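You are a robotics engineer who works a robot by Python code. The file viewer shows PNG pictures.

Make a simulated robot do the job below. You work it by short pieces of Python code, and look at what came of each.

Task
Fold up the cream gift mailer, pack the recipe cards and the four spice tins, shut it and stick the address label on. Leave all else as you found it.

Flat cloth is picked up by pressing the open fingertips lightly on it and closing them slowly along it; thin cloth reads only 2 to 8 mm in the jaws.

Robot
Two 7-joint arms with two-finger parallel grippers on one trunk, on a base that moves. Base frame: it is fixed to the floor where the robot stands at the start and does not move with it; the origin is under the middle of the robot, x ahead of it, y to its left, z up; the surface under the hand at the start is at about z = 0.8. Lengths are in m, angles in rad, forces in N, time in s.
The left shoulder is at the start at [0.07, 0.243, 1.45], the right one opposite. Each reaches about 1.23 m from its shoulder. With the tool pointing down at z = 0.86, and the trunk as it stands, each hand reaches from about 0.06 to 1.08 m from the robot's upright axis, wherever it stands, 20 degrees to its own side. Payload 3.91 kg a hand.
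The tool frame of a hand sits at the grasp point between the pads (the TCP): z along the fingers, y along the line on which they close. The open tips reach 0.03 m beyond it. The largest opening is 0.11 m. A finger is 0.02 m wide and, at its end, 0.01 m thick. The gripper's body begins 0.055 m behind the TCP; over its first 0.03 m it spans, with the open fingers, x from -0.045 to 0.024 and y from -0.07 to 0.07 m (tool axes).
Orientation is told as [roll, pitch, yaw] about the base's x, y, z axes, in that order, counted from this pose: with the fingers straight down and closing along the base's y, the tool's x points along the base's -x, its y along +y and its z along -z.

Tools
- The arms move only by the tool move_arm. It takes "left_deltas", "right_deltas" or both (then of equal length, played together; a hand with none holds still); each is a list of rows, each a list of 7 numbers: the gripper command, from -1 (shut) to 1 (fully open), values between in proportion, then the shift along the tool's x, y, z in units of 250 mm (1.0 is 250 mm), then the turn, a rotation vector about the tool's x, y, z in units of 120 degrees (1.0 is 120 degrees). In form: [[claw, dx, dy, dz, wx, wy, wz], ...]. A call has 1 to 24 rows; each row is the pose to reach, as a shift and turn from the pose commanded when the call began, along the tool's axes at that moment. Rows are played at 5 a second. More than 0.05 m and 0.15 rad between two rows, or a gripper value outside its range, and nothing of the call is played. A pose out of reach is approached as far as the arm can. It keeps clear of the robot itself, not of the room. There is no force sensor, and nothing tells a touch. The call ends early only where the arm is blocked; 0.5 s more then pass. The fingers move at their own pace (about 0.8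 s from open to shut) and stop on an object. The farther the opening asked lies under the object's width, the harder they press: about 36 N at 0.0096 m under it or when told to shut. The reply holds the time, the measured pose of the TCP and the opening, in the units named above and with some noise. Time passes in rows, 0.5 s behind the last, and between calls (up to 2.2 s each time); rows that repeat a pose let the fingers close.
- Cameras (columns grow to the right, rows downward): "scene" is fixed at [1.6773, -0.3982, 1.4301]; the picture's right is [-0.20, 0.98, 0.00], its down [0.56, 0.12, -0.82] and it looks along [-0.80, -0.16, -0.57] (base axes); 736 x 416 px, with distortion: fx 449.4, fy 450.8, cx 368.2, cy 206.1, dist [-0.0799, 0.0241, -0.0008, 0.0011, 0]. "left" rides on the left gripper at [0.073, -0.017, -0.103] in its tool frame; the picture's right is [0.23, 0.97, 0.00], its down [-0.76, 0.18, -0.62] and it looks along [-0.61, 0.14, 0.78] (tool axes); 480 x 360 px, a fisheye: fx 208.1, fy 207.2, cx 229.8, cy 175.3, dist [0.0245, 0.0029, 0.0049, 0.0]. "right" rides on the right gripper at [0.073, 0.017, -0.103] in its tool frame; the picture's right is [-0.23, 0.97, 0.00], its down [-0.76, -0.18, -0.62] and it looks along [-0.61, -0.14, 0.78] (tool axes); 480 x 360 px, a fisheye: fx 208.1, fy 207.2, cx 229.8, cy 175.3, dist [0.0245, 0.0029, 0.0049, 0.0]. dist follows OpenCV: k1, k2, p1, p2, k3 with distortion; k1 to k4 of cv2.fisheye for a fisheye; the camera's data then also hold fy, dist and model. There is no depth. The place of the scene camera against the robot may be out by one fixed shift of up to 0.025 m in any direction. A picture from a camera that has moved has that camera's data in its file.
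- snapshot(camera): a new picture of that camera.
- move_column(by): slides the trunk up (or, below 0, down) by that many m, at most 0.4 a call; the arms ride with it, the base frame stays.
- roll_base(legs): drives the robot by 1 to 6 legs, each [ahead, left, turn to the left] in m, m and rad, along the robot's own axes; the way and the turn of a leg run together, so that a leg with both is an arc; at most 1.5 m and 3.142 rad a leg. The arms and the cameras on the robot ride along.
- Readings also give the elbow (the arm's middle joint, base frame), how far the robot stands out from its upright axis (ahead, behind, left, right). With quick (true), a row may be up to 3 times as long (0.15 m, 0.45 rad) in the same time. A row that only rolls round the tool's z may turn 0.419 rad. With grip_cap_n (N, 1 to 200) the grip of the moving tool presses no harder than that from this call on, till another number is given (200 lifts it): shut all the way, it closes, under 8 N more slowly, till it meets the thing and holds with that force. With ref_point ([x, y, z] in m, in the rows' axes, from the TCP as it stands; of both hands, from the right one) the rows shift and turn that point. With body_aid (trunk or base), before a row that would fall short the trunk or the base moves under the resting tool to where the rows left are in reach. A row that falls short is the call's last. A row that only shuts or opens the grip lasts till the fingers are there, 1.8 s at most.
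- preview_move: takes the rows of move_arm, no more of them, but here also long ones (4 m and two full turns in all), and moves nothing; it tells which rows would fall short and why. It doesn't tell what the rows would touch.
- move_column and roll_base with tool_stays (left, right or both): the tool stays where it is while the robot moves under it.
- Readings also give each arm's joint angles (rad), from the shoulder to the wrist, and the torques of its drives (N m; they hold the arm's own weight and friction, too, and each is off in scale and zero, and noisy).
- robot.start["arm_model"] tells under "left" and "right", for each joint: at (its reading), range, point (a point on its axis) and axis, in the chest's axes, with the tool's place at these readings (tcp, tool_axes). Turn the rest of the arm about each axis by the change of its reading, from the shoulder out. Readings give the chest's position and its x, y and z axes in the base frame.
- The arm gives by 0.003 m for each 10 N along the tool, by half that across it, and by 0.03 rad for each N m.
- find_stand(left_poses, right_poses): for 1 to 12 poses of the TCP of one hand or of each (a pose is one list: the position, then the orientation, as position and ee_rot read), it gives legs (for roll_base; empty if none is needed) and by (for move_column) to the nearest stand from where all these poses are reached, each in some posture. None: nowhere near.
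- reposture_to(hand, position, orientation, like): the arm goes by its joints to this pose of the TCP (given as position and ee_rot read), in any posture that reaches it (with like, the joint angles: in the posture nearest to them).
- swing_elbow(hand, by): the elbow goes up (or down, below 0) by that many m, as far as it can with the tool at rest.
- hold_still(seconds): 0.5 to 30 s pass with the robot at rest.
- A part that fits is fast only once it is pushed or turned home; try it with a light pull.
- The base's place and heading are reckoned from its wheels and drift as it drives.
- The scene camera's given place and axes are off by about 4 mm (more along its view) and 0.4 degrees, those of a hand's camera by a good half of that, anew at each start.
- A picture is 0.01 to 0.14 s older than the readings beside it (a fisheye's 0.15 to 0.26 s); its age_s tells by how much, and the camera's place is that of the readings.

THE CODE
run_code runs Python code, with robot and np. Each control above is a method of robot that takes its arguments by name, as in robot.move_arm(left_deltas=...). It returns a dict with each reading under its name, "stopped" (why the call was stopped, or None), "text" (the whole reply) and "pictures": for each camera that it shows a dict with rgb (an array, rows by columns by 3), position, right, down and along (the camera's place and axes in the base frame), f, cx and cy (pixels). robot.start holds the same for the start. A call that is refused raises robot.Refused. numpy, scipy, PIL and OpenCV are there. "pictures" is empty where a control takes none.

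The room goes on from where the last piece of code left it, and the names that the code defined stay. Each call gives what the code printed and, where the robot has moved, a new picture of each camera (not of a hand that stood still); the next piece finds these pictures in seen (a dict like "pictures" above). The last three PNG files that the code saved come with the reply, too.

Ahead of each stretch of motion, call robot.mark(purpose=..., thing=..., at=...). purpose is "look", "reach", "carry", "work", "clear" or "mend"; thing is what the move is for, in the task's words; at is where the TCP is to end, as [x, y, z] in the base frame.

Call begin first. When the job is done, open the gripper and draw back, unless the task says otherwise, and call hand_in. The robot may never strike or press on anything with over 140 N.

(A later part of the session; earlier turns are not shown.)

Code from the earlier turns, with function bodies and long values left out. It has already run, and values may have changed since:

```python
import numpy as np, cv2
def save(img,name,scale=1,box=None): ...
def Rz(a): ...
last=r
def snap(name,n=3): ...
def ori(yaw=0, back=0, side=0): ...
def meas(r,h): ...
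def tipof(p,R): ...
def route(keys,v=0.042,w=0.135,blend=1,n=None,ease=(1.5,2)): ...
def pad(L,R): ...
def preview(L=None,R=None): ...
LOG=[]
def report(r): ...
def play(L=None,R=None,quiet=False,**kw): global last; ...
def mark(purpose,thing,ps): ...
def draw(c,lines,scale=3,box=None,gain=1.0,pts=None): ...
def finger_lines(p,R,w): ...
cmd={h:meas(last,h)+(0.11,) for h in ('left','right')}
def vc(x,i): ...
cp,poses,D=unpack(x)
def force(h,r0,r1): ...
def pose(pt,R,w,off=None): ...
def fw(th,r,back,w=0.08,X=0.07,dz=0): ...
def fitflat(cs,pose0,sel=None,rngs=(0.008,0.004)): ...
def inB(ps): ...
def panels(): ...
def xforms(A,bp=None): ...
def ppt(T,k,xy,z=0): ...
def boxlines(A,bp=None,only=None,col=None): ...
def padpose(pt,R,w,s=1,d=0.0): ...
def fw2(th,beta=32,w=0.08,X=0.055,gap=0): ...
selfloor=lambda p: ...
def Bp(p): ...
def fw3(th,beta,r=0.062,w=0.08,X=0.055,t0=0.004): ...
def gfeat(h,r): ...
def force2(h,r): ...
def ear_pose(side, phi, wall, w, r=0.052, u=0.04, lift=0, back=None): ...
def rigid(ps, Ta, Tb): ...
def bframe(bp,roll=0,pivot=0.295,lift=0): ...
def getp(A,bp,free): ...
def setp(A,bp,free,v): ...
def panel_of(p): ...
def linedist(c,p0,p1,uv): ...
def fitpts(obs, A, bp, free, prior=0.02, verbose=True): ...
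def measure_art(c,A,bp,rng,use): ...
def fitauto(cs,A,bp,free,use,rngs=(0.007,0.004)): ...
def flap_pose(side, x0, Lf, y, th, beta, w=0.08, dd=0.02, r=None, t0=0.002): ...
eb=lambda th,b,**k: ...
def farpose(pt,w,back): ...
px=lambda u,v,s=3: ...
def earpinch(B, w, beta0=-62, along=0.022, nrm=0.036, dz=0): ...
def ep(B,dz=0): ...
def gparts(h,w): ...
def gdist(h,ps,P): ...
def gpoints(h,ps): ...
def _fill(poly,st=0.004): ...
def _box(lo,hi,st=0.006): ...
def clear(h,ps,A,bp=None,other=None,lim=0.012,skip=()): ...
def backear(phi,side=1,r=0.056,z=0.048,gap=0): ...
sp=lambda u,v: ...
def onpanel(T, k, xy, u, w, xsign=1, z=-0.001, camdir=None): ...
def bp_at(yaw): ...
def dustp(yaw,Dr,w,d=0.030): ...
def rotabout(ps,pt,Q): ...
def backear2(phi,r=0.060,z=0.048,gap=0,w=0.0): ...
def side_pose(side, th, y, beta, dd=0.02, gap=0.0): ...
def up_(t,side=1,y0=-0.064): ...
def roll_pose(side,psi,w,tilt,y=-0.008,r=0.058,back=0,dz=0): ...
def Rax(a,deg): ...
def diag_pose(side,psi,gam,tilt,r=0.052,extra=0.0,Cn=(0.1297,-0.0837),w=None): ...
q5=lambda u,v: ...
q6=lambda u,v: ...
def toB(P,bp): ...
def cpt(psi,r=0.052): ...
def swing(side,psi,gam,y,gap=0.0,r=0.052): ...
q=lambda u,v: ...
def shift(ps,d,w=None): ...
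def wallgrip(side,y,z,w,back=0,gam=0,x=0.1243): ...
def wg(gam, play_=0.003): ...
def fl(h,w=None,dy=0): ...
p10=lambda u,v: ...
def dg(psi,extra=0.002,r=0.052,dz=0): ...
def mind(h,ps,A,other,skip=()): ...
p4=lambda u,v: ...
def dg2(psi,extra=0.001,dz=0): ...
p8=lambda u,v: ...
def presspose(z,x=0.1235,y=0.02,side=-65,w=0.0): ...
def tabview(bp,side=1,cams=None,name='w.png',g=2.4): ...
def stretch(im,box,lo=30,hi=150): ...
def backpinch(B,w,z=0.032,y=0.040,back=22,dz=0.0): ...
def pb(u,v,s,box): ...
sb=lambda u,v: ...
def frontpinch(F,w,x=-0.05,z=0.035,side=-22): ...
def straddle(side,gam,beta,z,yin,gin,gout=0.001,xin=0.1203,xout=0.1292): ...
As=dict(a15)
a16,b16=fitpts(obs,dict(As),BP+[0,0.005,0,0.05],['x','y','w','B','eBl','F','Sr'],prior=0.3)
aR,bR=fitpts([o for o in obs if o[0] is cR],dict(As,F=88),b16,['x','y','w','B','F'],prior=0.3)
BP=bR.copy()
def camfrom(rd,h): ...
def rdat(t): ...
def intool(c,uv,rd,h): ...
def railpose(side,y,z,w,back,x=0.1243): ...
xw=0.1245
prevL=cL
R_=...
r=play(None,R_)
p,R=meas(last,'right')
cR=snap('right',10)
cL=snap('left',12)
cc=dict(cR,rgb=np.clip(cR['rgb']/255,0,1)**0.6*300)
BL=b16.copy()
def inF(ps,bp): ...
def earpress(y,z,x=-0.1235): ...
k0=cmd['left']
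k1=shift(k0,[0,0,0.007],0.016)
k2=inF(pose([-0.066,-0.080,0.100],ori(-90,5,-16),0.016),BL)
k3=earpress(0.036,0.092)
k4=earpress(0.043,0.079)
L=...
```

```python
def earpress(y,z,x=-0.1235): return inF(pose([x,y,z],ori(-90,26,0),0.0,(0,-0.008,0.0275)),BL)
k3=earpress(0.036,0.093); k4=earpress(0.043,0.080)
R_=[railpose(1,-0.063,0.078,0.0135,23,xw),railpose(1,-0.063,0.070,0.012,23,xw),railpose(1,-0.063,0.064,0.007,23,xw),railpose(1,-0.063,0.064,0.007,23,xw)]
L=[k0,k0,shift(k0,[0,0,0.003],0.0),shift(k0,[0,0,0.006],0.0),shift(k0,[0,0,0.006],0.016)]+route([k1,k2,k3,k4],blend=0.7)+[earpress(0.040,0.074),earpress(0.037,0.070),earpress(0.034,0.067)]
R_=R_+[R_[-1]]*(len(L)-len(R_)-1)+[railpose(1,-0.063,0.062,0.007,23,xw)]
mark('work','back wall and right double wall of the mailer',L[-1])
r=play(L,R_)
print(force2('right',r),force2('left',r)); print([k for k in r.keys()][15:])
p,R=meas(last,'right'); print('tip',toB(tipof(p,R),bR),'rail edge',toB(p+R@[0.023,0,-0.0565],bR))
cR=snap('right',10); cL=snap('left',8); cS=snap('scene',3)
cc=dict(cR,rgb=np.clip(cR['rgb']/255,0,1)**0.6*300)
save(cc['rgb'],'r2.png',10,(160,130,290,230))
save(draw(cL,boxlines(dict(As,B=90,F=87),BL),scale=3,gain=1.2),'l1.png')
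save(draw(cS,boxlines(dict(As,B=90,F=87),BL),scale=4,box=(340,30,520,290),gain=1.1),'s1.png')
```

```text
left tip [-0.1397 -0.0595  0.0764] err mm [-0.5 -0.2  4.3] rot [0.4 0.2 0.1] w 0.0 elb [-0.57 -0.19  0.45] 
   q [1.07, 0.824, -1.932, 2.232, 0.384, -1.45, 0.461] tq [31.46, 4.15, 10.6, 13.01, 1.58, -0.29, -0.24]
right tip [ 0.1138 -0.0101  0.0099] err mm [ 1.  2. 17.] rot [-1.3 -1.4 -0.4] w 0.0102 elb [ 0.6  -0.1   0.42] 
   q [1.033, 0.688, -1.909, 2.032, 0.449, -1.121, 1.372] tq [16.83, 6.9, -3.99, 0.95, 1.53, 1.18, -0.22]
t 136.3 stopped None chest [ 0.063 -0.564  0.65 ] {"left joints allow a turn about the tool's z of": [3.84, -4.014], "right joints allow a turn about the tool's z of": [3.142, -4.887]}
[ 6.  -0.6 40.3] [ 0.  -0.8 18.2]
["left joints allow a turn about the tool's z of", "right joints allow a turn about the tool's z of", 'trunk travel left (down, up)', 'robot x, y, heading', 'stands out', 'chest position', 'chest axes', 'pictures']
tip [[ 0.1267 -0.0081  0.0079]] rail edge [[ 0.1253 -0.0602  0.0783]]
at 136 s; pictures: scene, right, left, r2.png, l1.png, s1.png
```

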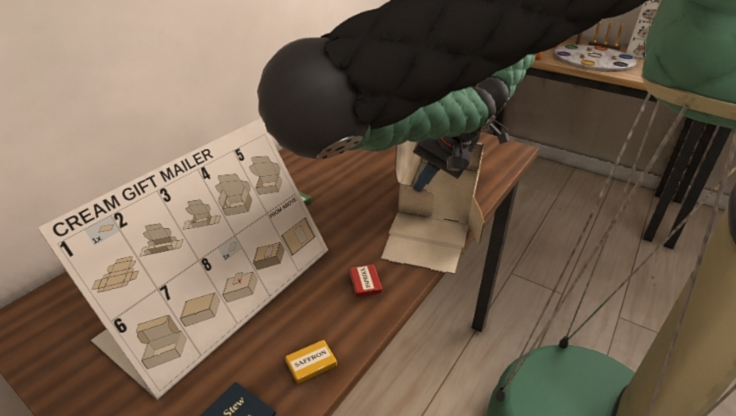

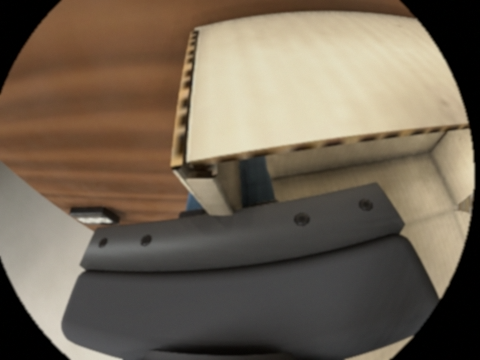

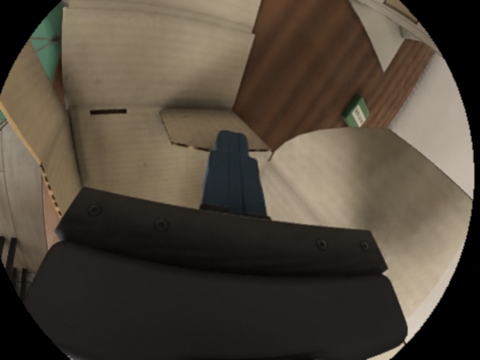

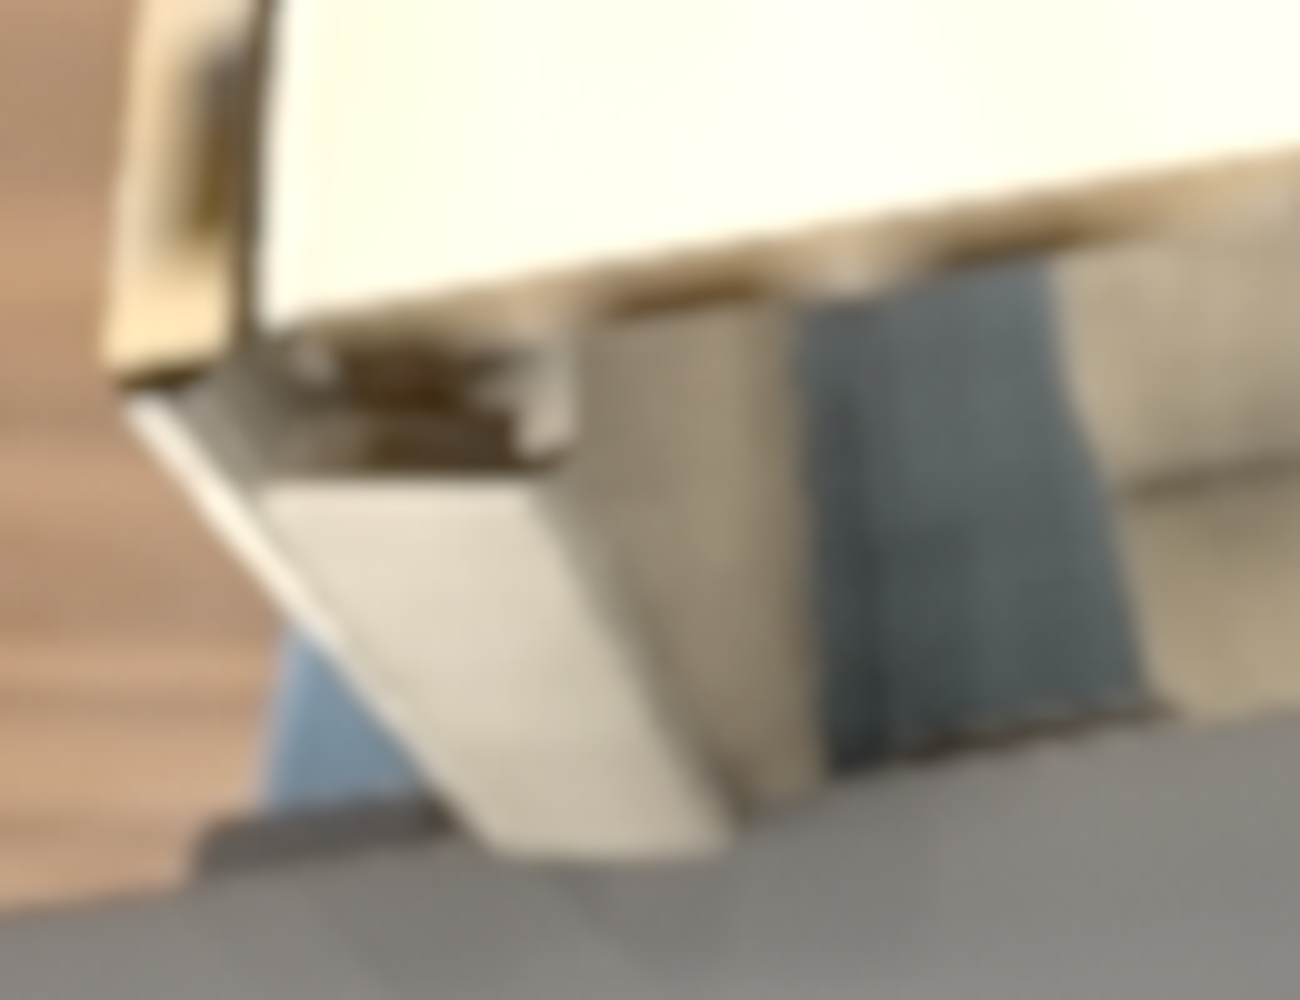

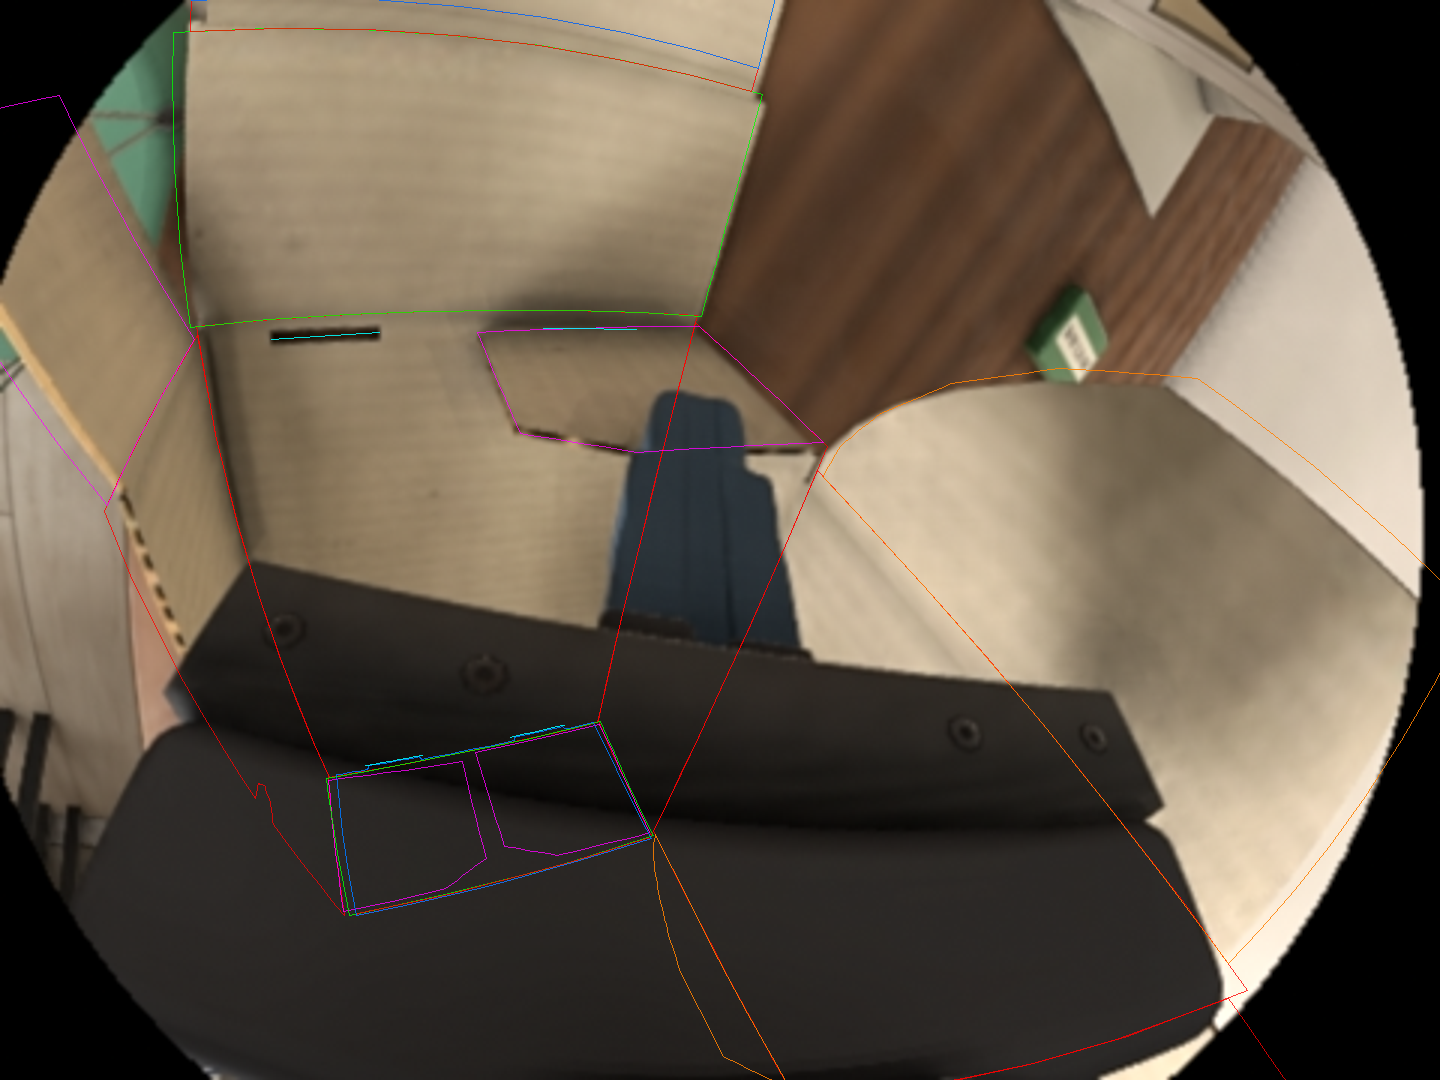

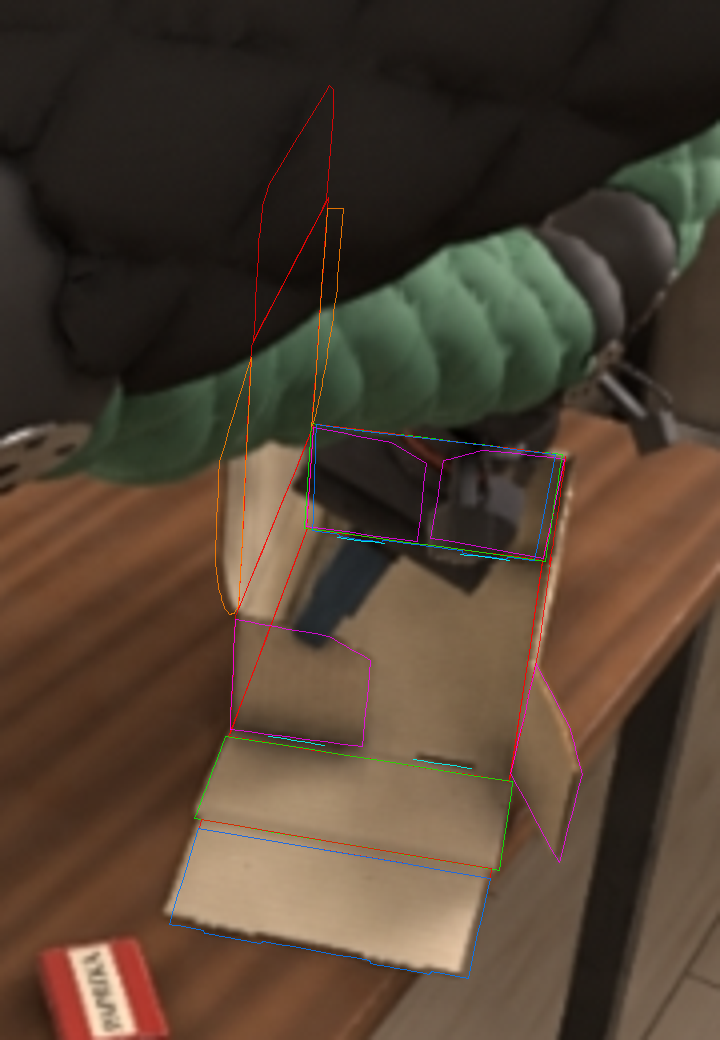

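```python
k=railpose(1,-0.062,0.060,0.0105,24,xw); k=rotabout(k,k[0]+k[1]@[0.023,0,-0.0565]+[0,0,0.018],Rax(Rz(BP[3])@[0,1,0],-2))
R_=[k,k]
r=play(None,R_)
print(force2('right',r),force2('left',r)); print([k for k in r.keys()][15:])
p,R=meas(last,'right'); print('tip',toB(tipof(p,R),bR),'rail edge',toB(p+R@[0.023,0,-0.0565],bR))
cR=snap('right',10)
cc=dict(cR,rgb=np.clip(cR['rgb']/255,0,1)**0.6*300)
save(cc['rgb'],'r2.png',10,(160,130,290,230))
```

```text
left tip [-0.1399 -0.0596  0.0763] err mm [-0.8 -0.4  4.2] rot [0.4 0.  0. ] w 0.0 elb [-0.57 -0.19  0.45] 
   q [1.07, 0.826, -1.932, 2.232, 0.382, -1.449, 0.459] tq [32.14, 4.3, 10.09, 12.36, 1.65, -0.29, -0.32]
right tip [ 0.1148 -0.0096  0.0096] err mm [ 0.2 -0.1 17.8] rot [-2.3 -1.2 -0. ] w 0.0129 elb [ 0.6  -0.1   0.42] 
   q [1.035, 0.681, -1.913, 2.032, 0.442, -1.141, 1.363] tq [19.32, 9.02, -2.98, -3.53, 0.35, 0.51, -0.07]
t 136.9 stopped None chest [ 0.061 -0.563  0.651] {"right joints allow a turn about the tool's z of": [3.142, -4.887]}
[ 4.5 -7.7 44. ] [ 0.3 -1.5 19. ]
["right joints allow a turn about the tool's z of", 'trunk travel left (down, up)', 'robot x, y, heading', 'stands out', 'chest position', 'chest axes', 'pictures']
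tip [[ 0.1277 -0.008   0.0076]] rail edge [[ 0.1251 -0.0603  0.0777]]
at 137 s; pictures: scene, right, r2.png
```

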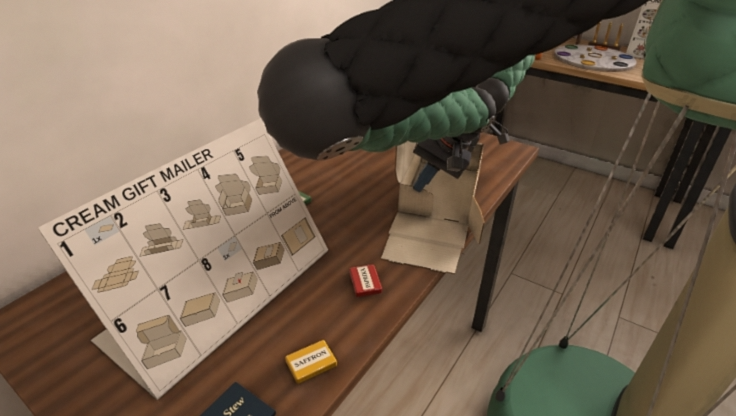

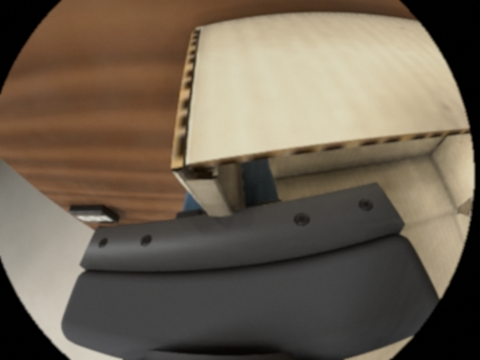

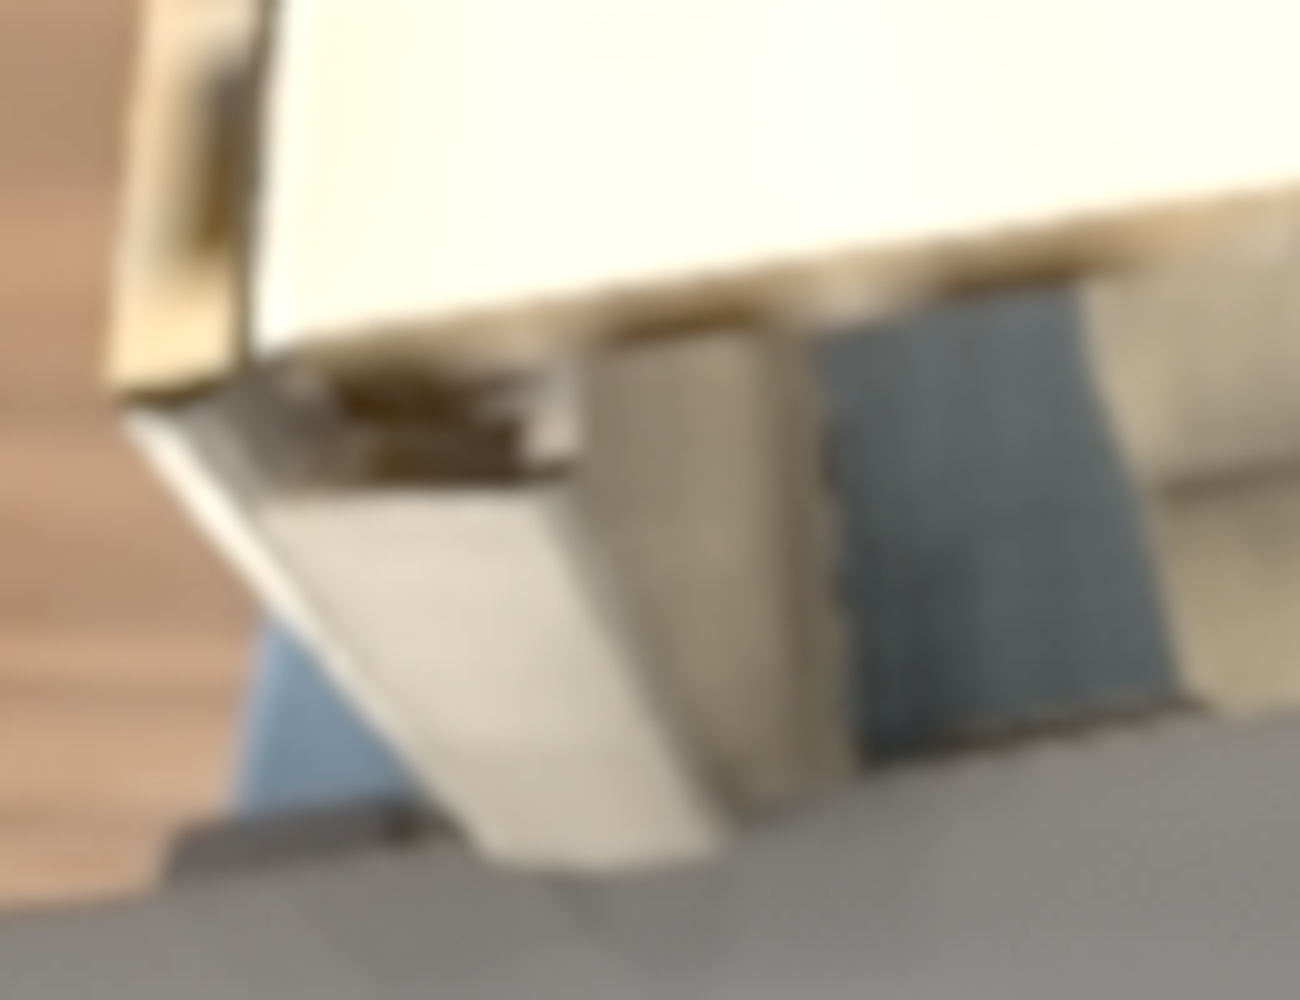

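```python
for cm,rd in LOG:
    if 66<rd['clock']<93:
        p,R=meas(rd,'right'); print(rd['clock'],tipof(p,R).round(3),R[:,2].round(2),rd['right_grip_width'],rd['stopped'],force2('right',rd).round(0))
obs=[(cL,'floor',(-D['slx'],-0.026),px(380,332)),(cL,'floor',(-D['slx'],-0.059),px(271,338)),(cL,'Sl',(-D['so'],0.0832),px(763,100)),(cL,'Sl',(-D['so'],-0.0832),px(190,22)),(cL,'Sl',(-D['fx'],0.0832),px(701,318)),
(cL,'eBl',(-D['ex'],0.0845),px(478,332)),(cL,'eBl',(-D['ex'],0.144),px(518,432)),(cL,'F',(-D['wx'],-D['fw']),px(122,490)),(cL,'F',((0,-D['fw']),(0.1,-D['fw'])),px(182,645)),(cL,'eFl',((-D['wx'],-0.160),(-0.178,-0.1565)),px(2,312)),(cL,'eFl',((-D['wx'],-0.0845),(-D['ex'],-0.0845)),px(95,125)),
(cL,'Dl',(-D['dx'],0.234),px(1165,387)),(cL,'Dl',((-D['dx'],0.234),(-D['dx'],0.29)),px(1418,598)),(cL,'B',(-0.125,D['bw']),px(820,455)),(cL,'lid',(-D['lx'],0.314),px(1213,1022)),
(cS,'Il',(-D['si'],-0.076),sb(465,974)),(cS,'Il',(-D['si'],0.076),sb(164,914)),(cS,'eFl',(-D['ex'],-0.0845),sb(558,858))]
a17,b17=fitpts(obs,dict(As,B=90,F=88,Dl=0,tr=83,Ir=97),BL,['x','y','w','B','eBl','eFl','F','Dl','lid'],prior=0.3)
save(draw(cL,boxlines(a17,b17),scale=2.5,gain=1.2),'l1.png')
```

```text
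68.7 [ 0.148 -0.021  0.172] [-0.91 -0.33 -0.25] 0.0022 None [ 4. -2.  3.]
72.8 [ 0.171 -0.078  0.05 ] [-0.62  0.42 -0.66] 0.0 None [ 2. -0. -0.]
76.2 [ 0.066 -0.056  0.049] [ 0.08  0.46 -0.88] 0.0 None [-1. -1. -1.]
79.8 [ 0.291 -0.207 -0.026] [-0.63  0.12 -0.77] 0.0 None [-1.  0. -1.]
83.2 [ 0.13  -0.127  0.141] [-0.46  0.08 -0.88] 0.0 None [1. 1. 0.]
85.6 [ 0.096 -0.12   0.082] [-0.02  0.01 -1.  ] 0.0867 None [-1.  2.  5.]
87.1 [ 0.091 -0.114  0.063] [-0.03  0.01 -1.  ] 0.0577 stopped in row 5 (right hand): the arm was blocked; the commanded pose is now the measured one [2. 0. 2.]
89.0 [ 0.091 -0.124  0.048] [ 0.01  0.   -1.  ] 0.0572 None [-0.  0.  1.]
90.6 [ 0.101 -0.124  0.038] [-0.01  0.   -1.  ] 0.0289 None [-4. -6. 25.]
res [-0.1 -0.5  0.1 -1.   1.4  1.4 -1.9  0.4  0.   1.5 -0.2 -0.  -0.6 -0.   0.4  3.4 -0.7 -0.3  1.2  0.3 -1.7  0.   0.5 -0.3 -8.7 -1.9 -1.9  1.3 -0.9  1.4 -1.6
  1.3] [-0.0078 -0.0548  0.002   0.3541] {'F': 90.3, 'eFr': 90, 'eFl': -23.3, 'eBl': 92.6, 'B': 90.8, 'eBr': 90, 'Dr': 0, 'ry': 0, 'rx': 0, 'lid': 5.0, 'Sr': 90, 'tr': 83, 'Ir': 97, 'Dl': 4.3}
at 137 s; pictures: l1.png
```

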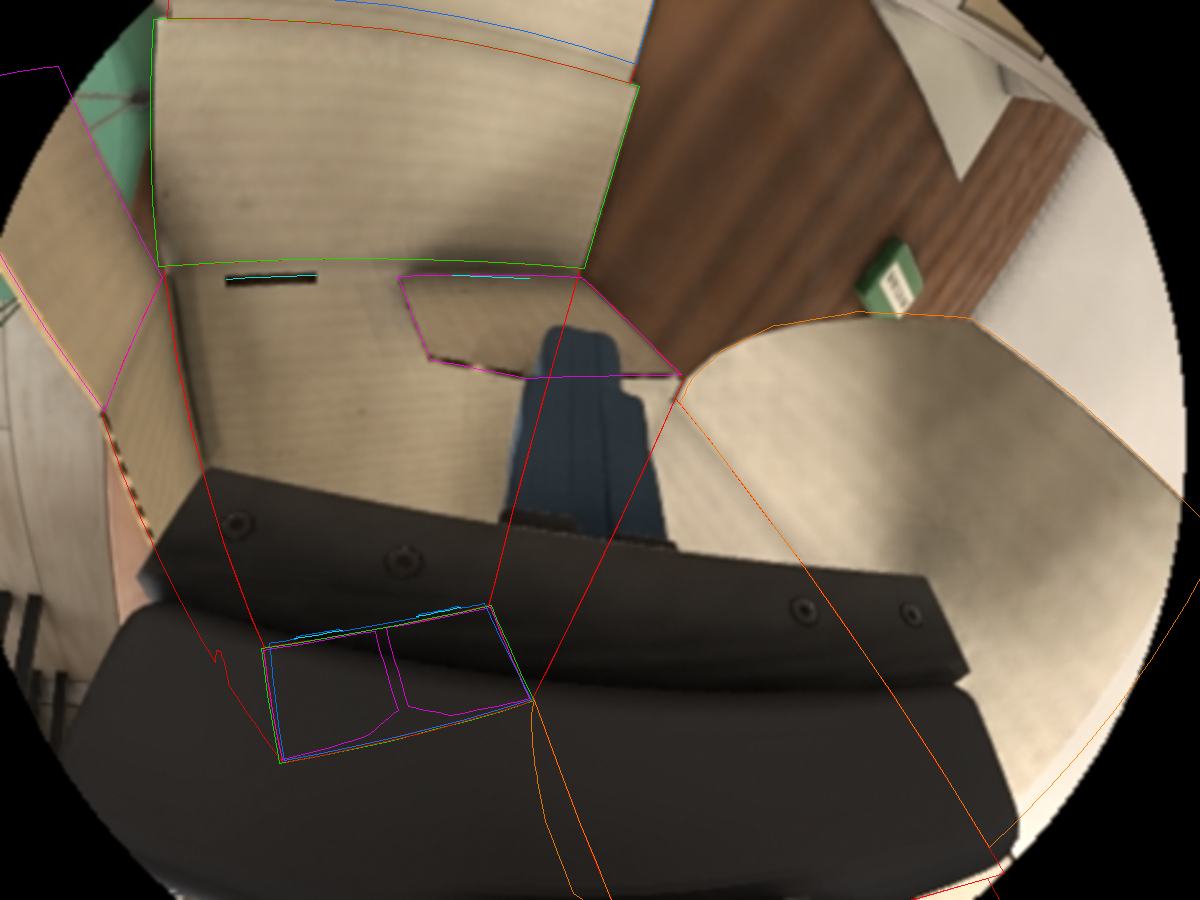

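```python
BP=np.array([-0.0075,-0.0535,0.002,0.370]); As=dict(a17,B=87.5,F=87,lid=1)
k0=cmd['left']
e0=ear_pose(-1,-38,87,0.03)
k1=earpress(0.030,0.094); k2=shift(ear_pose(-1,-38,87,0.03,lift=0.058),[0,0,0],0.03)
L=route([k0,k1,k2,e0],blend=0.8)
for k in L: print(toB(tipof(k[0],k[1]),BP).round(3),round(k[2],3),clear('left',k,As,BP,cmd['right']))
BPs=BP.copy(); BP=bR.copy()
ko=railpose(1,-0.062,0.066,0.015,23.5,0.1255); kc=railpose(1,-0.062,0.068,0.0,23.5,0.1255); BP=BPs
R_=[cmd['right'],ko,ko,ko,ko,ko]+[kc]*(len(L)-6)
print(len(L))
preview(L,None)
```

```text
[[-0.125  0.039  0.083]] 0.0 ['eBl/tip- 2']
[[-0.13   0.007  0.096]] 0.005 []
[[-0.138 -0.035  0.096]] 0.012 []
[[-0.145 -0.077  0.095]] 0.018 []
[[-0.152 -0.119  0.095]] 0.025 []
[[-0.158 -0.15   0.077]] 0.03 []
[[-0.158 -0.149  0.047]] 0.03 []
[[-0.158 -0.149  0.037]] 0.03 []
8
every row is in reach
at 137 s; pictures: scene
```

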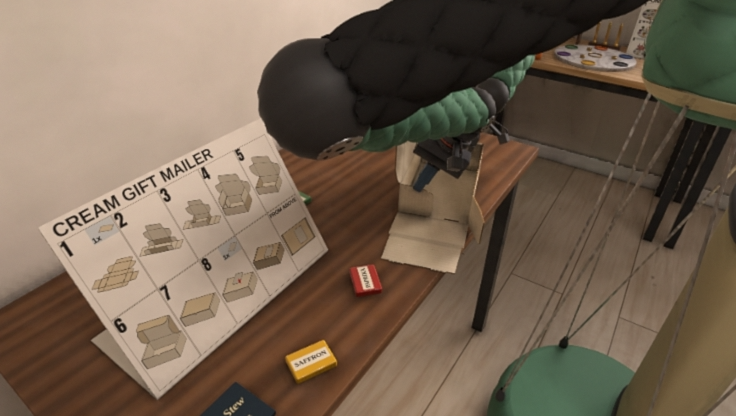

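```python
mark('reach','left front ear of the mailer',L[-1])
r=play(L,R_)
print(force2('right',r),force2('left',r))
cR=snap('right',8); cL=snap('left',4); cS=snap('scene',3)
cc=dict(cR,rgb=np.clip(cR['rgb']/255,0,1)**0.6*300)
save(cc['rgb'],'r2.png',7,(160,130,290,230))
save(draw(cL,boxlines(As,BP)+fl('left'),scale=3,gain=1.2),'l1.png')
save(draw(cS,boxlines(As,BP),scale=4,box=(340,30,520,290),gain=1.1),'s1.png')
```

```text
left tip [-0.1007 -0.2507  0.0379] err mm [ 0.4 -1.5 -0.6] rot [0.2 0.4 0.3] w 0.0299 elb [-0.57 -0.23  0.4 ] 
   q [0.922, 0.831, -1.986, 2.353, 0.545, -1.372, 0.515] tq [34.2, 5.44, 14.15, 22.63, 0.24, -0.67, -0.22]
right tip [ 0.1138 -0.0096  0.0103] err mm [ 0.8  0.7 10.9] rot [-1.4 -1.3 -0.2] w 0.0095 elb [ 0.6  -0.11  0.42] 
   q [1.033, 0.693, -1.908, 2.039, 0.443, -1.115, 1.37] tq [25.75, 10.36, 2.23, 0.4, 0.27, -0.17, -0.24]
t 138.9 stopped None chest [ 0.061 -0.562  0.649] {"left joints allow a turn about the tool's z of": [3.84, -4.014], "right joints allow a turn about the tool's z of": [3.142, -4.887]}
[ 0.7 -5.3 27.9] [-0.2 -1.9 -3.2]
at 139 s; pictures: scene, right, left, r2.png, l1.png, s1.png
```

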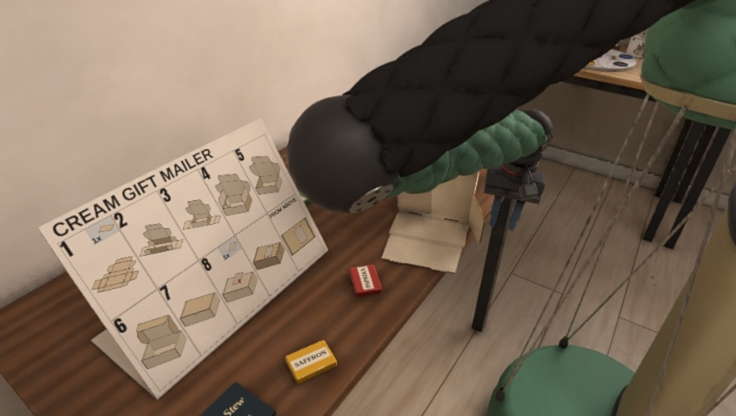

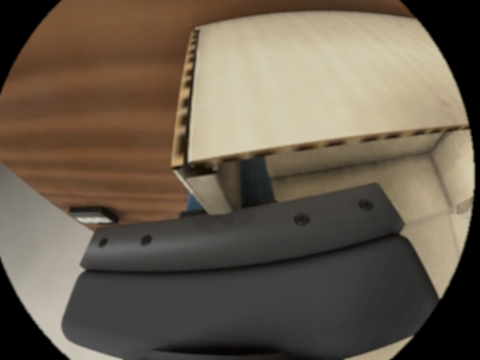

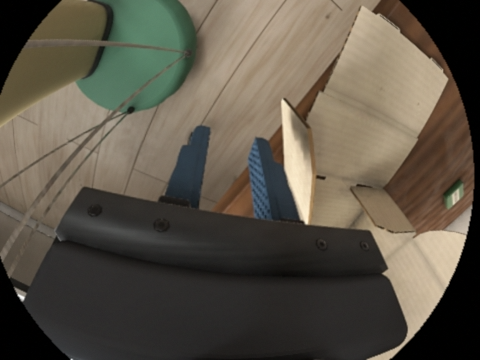

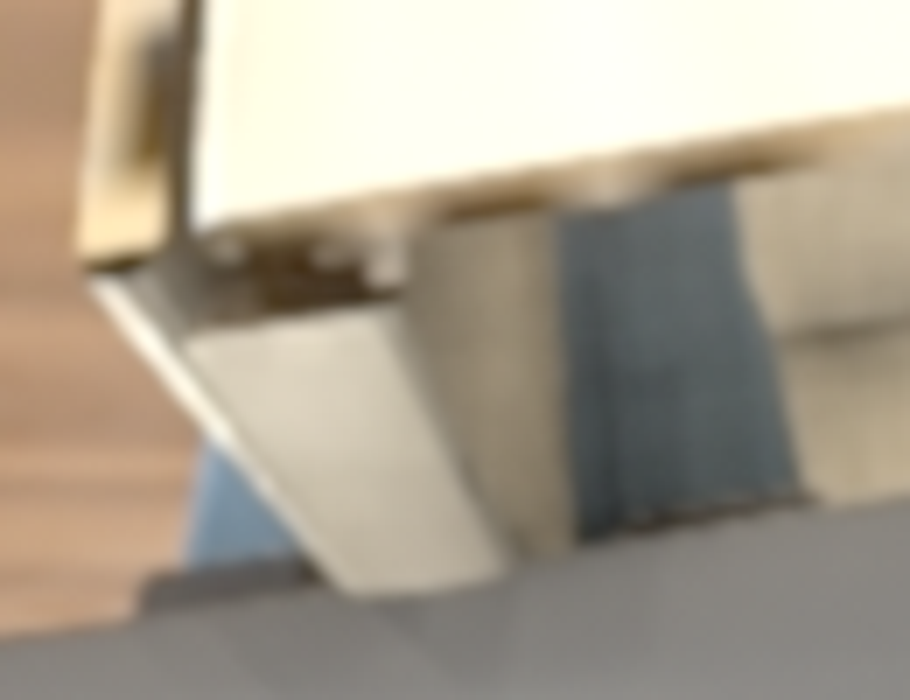

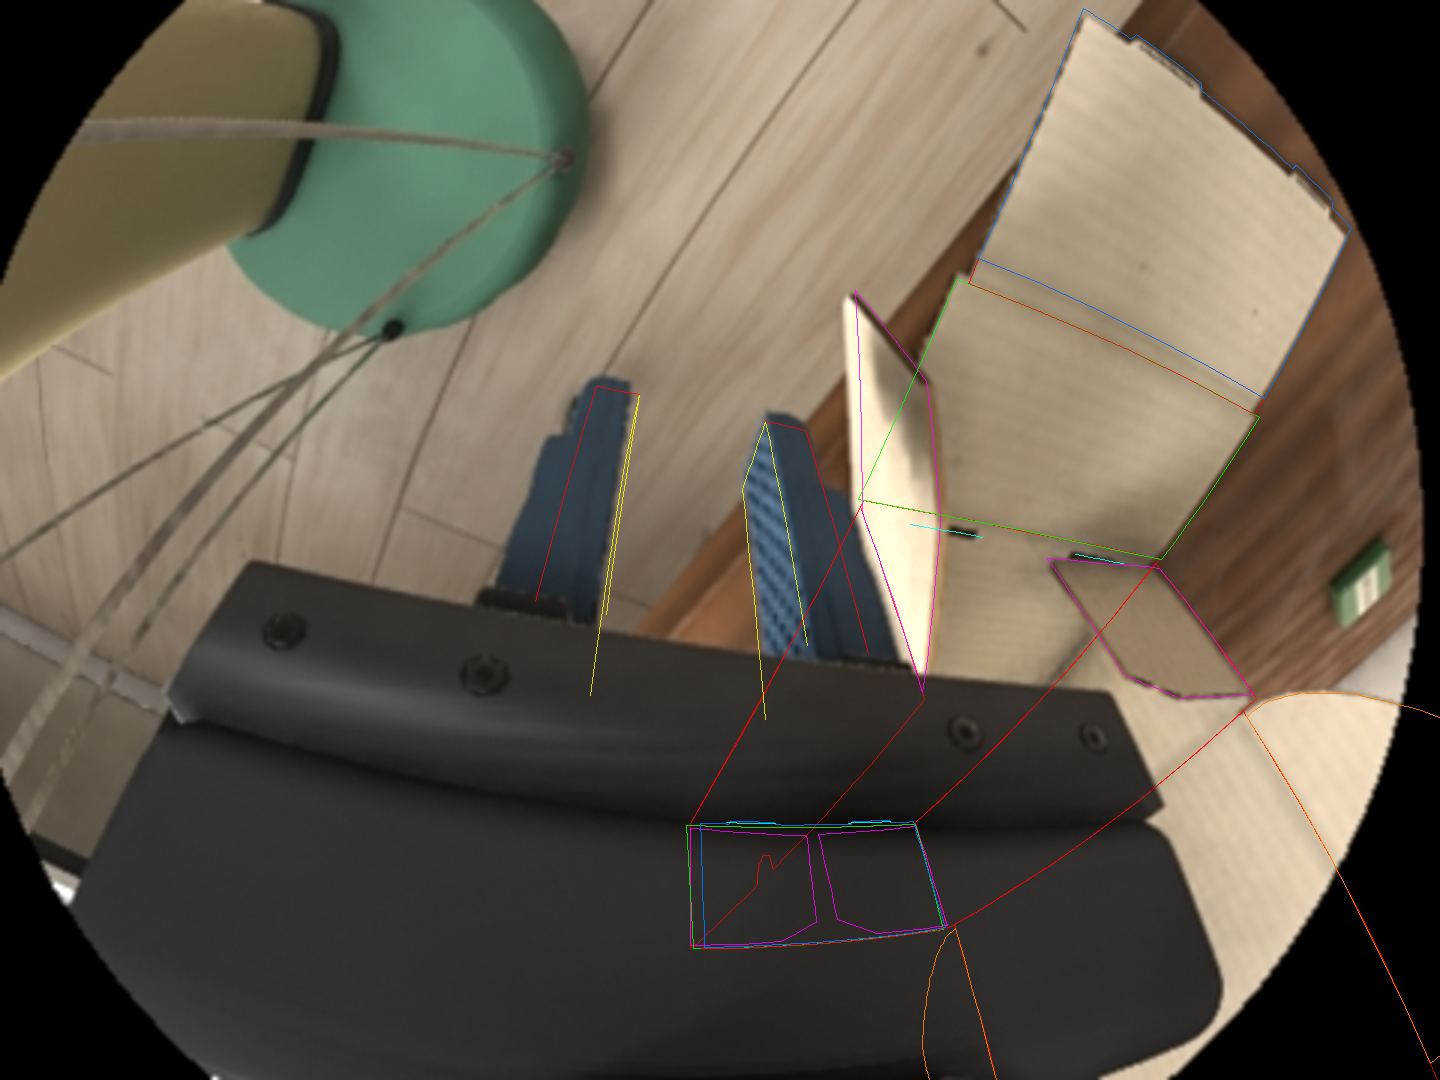

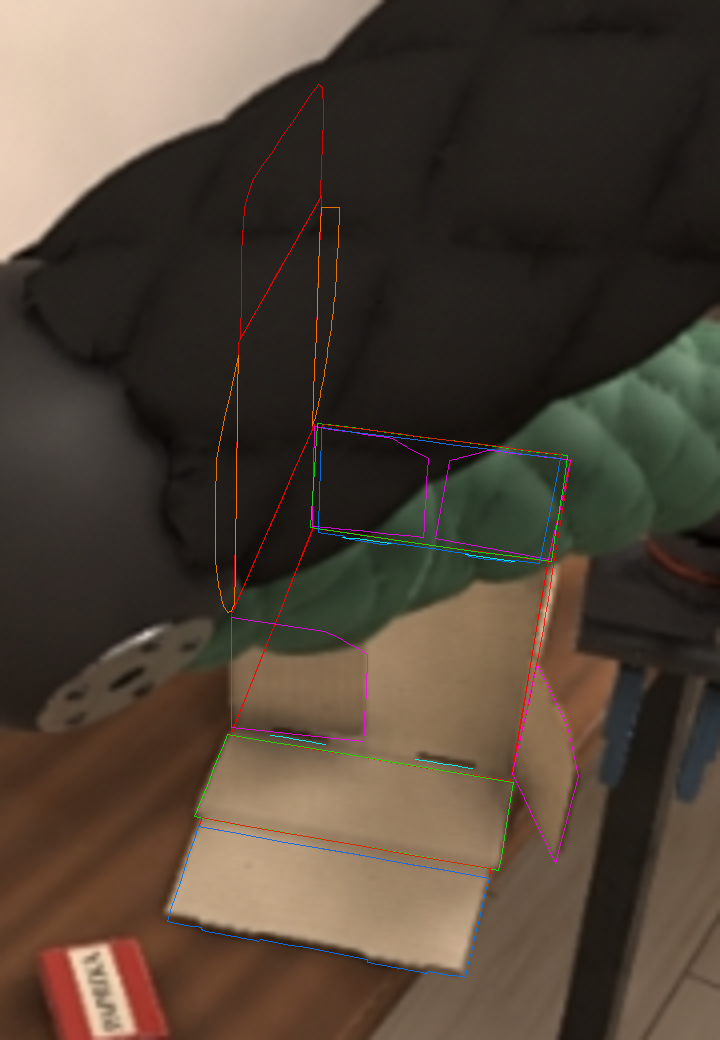

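```python
E=[(-26,0.03),(-8,0.03),(12,0.035),(32,0.047),(52,0.06),(72,0.066),(92,0.066),(112,0.062),(131,0.052),(148,0.038),(160,0.026),(167,0.018)]
L=[ear_pose(-1,f,87,w) for f,w in E]
kf=ear_pose(-1,167,87,0.016); L+=[shift(kf,[0,0,0],0.011),shift(kf,[0,0,0],0.011)]
for (f,w),k in zip(E+[(168,0)],L): print(f,toB(tipof(k[0],k[1]),BP).round(3),clear('left',k,dict(As,eFl=f),BP,cmd['right']))
preview(L,None)
mark('work','left front ear of the mailer',L[-1])
r=play(L,None)
print(force2('right',r),force2('left',r))
cL=snap('left',4)
save(draw(cL,boxlines(dict(As,eFl=167),BP)+fl('left'),scale=3,gain=1.2),'l1.png')
```

```text
-26 [[-0.166 -0.14   0.037]] ['eFl/fin+ 0']
-8 [[-0.175 -0.123  0.038]] ['eFl/fin+ -0']
12 [[-0.178 -0.108  0.039]] ['eFl/fin+ -0']
32 [[-0.176 -0.098  0.039]] ['eFl/fin+ 0']
52 [[-0.168 -0.089  0.04 ]] ['eFl/fin+ 1']
72 [[-0.154 -0.079  0.04 ]] ['eFl/fin+ 2']
92 [[-0.136 -0.072  0.041]] ['eFl/tip+ 2']
112 [[-0.119 -0.069  0.041]] ['eFl/tip+ 2']
131 [[-0.102 -0.069  0.041]] ['eFl/tip+ 2']
148 [[-0.088 -0.072  0.041]] ['F/tip- 9', 'eFl/tip+ 2']
160 [[-0.08  -0.076  0.04 ]] ['F/fin- 6', 'eFl/fin+ 2']
167 [[-0.077 -0.078  0.04 ]] ['F/fin- 5', 'eFl/fin+ 2']
168 [[-0.077 -0.077  0.04 ]] ['F/fin- 0', 'eFl/fin+ 1']
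every row is in reach
left tip [-0.05   -0.1556  0.0422] err mm [ 1.3 -2.1 -0. ] rot [-0.3  0.3  0.4] w 0.0105 elb [-0.52 -0.17  0.41] 
   q [1.004, 0.707, -1.901, 2.213, 0.733, -1.36, 0.454] tq [44.79, 3.09, 18.56, 18.11, -0.16, -0.91, -0.29]
right tip [ 0.1154 -0.0085  0.0095] err mm [ 2.4  1.9 10.2] rot [-1.8 -1.2 -0.6] w 0.0089 elb [ 0.6  -0.1   0.41] 
   q [1.033, 0.693, -1.906, 2.037, 0.449, -1.117, 1.374] tq [22.06, 11.31, 1.26, 1.62, -1.7, 0.05, -0.04]
t 142.1 stopped None chest [ 0.063 -0.56   0.65 ] {"left joints allow a turn about the tool's z of": [3.84, -4.014]}
[ 1.7 -5.5 29.4] [ 1.6 -4.8 -4.2]
at 142 s; pictures: scene, left, l1.png
```

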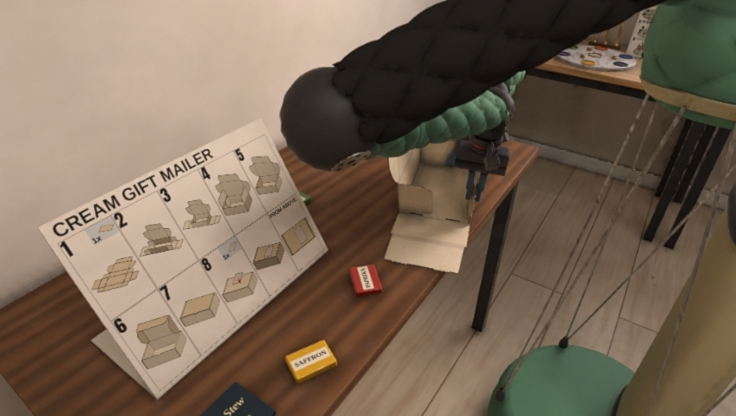

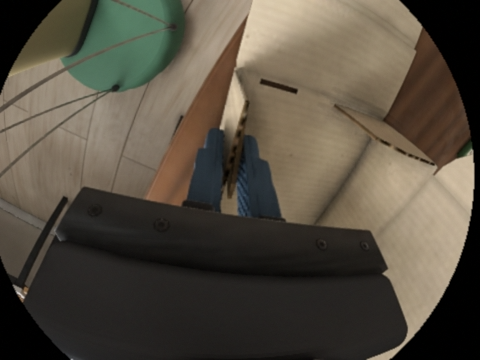

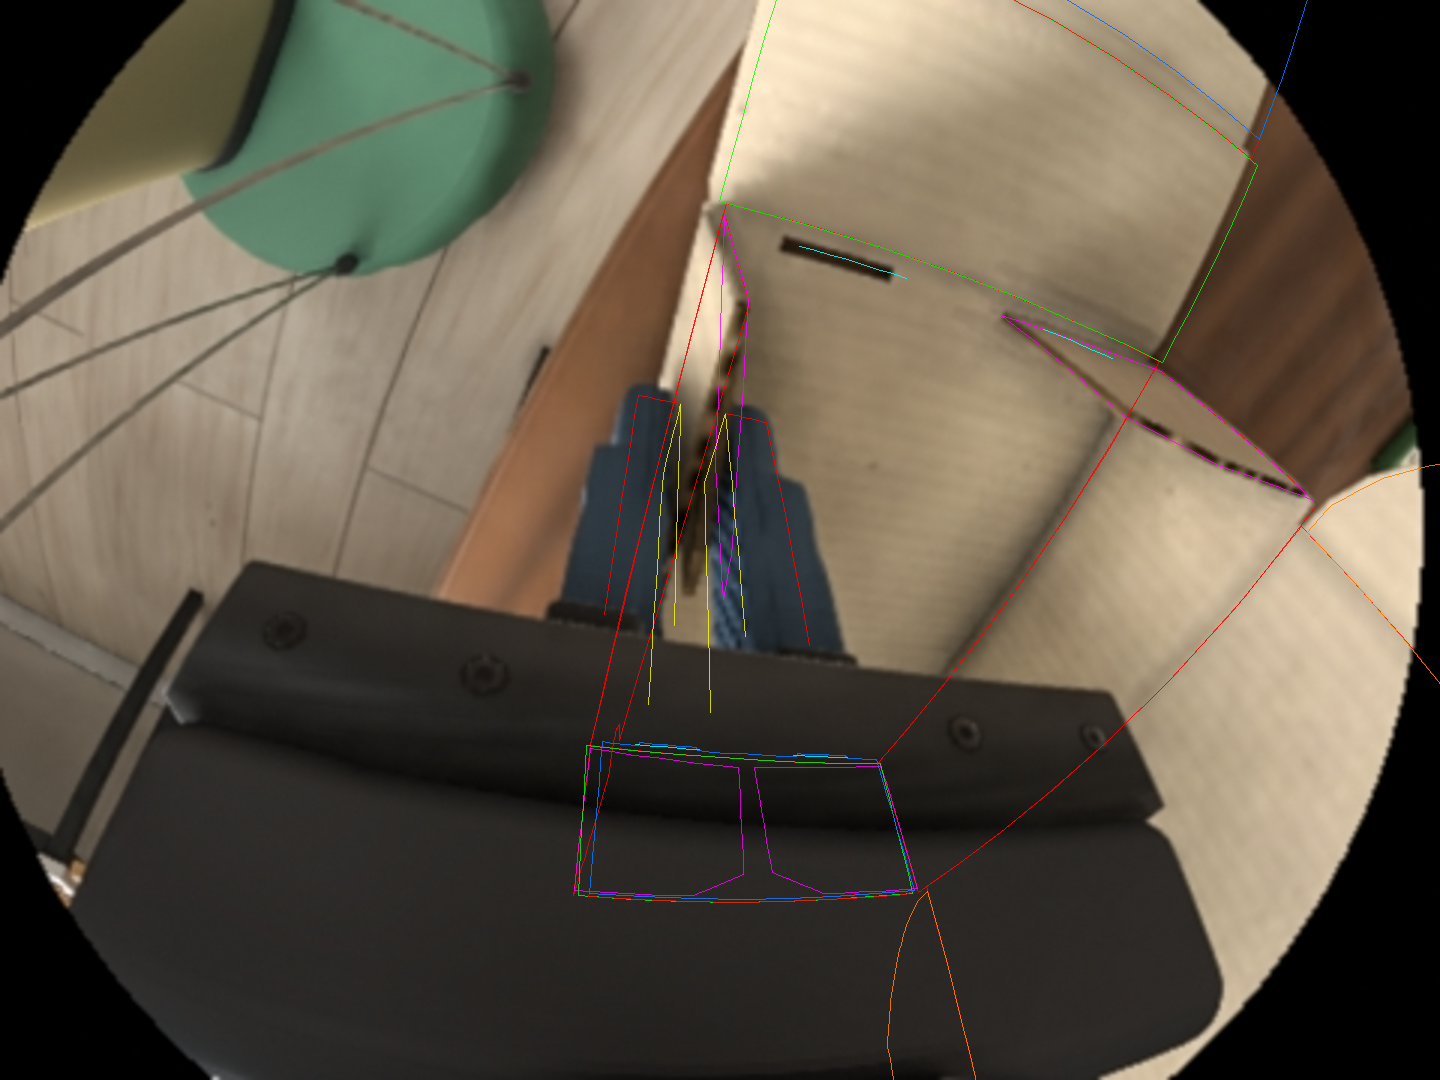

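```python
cL=snap('left',3); cR=snap('right',3); cS=snap('scene',3)
save(cL['rgb'],'a.png',3); save(cR['rgb'],'b.png',3); save(cS['rgb'],'c.png',2)
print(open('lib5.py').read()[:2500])
```

```text
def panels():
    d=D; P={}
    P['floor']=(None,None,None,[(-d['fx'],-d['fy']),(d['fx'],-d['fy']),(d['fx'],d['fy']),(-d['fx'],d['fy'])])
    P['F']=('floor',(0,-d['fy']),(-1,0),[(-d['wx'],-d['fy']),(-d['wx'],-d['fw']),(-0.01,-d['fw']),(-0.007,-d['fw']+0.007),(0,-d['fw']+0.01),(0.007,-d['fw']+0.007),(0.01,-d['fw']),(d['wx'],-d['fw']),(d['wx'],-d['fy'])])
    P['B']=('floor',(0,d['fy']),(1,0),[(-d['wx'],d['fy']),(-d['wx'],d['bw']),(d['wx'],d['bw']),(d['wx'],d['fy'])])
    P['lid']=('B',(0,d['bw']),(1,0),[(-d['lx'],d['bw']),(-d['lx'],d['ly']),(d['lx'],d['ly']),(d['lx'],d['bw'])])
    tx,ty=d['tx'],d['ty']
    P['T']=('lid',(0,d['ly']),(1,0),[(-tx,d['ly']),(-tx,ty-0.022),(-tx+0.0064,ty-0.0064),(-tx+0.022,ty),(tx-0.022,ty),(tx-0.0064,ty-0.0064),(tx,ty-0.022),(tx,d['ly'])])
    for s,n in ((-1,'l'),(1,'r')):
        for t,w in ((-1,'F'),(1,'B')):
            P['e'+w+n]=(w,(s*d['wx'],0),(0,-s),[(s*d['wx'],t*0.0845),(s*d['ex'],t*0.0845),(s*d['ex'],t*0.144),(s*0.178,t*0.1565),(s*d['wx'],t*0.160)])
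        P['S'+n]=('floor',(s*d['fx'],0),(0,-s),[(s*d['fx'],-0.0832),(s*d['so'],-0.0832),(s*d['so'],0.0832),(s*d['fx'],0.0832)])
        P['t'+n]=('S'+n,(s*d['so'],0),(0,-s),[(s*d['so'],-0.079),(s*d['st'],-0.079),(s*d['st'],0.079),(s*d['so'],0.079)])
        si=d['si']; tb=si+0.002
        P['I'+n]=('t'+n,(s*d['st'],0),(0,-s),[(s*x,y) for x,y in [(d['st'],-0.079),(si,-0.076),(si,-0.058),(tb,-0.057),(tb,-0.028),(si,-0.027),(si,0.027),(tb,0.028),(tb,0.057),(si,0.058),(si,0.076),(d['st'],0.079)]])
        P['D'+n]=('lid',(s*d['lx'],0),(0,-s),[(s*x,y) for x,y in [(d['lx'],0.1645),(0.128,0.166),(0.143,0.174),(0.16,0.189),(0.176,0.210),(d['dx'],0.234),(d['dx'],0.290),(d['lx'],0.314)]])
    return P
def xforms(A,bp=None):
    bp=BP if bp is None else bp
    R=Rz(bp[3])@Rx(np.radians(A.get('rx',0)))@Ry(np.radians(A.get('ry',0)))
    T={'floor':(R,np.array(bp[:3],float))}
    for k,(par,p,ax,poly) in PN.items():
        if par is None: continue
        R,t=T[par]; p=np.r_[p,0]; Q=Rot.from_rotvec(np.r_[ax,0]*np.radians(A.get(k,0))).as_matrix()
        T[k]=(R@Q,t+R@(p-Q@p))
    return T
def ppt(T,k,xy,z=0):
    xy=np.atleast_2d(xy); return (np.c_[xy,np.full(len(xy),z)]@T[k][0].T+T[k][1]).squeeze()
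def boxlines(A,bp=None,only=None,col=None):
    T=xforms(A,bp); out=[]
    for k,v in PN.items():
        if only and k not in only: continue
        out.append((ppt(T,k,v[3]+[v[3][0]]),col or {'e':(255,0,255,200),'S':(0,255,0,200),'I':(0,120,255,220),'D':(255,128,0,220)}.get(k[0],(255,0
at 142 s; pictures: a.png, b.png, c.png
```

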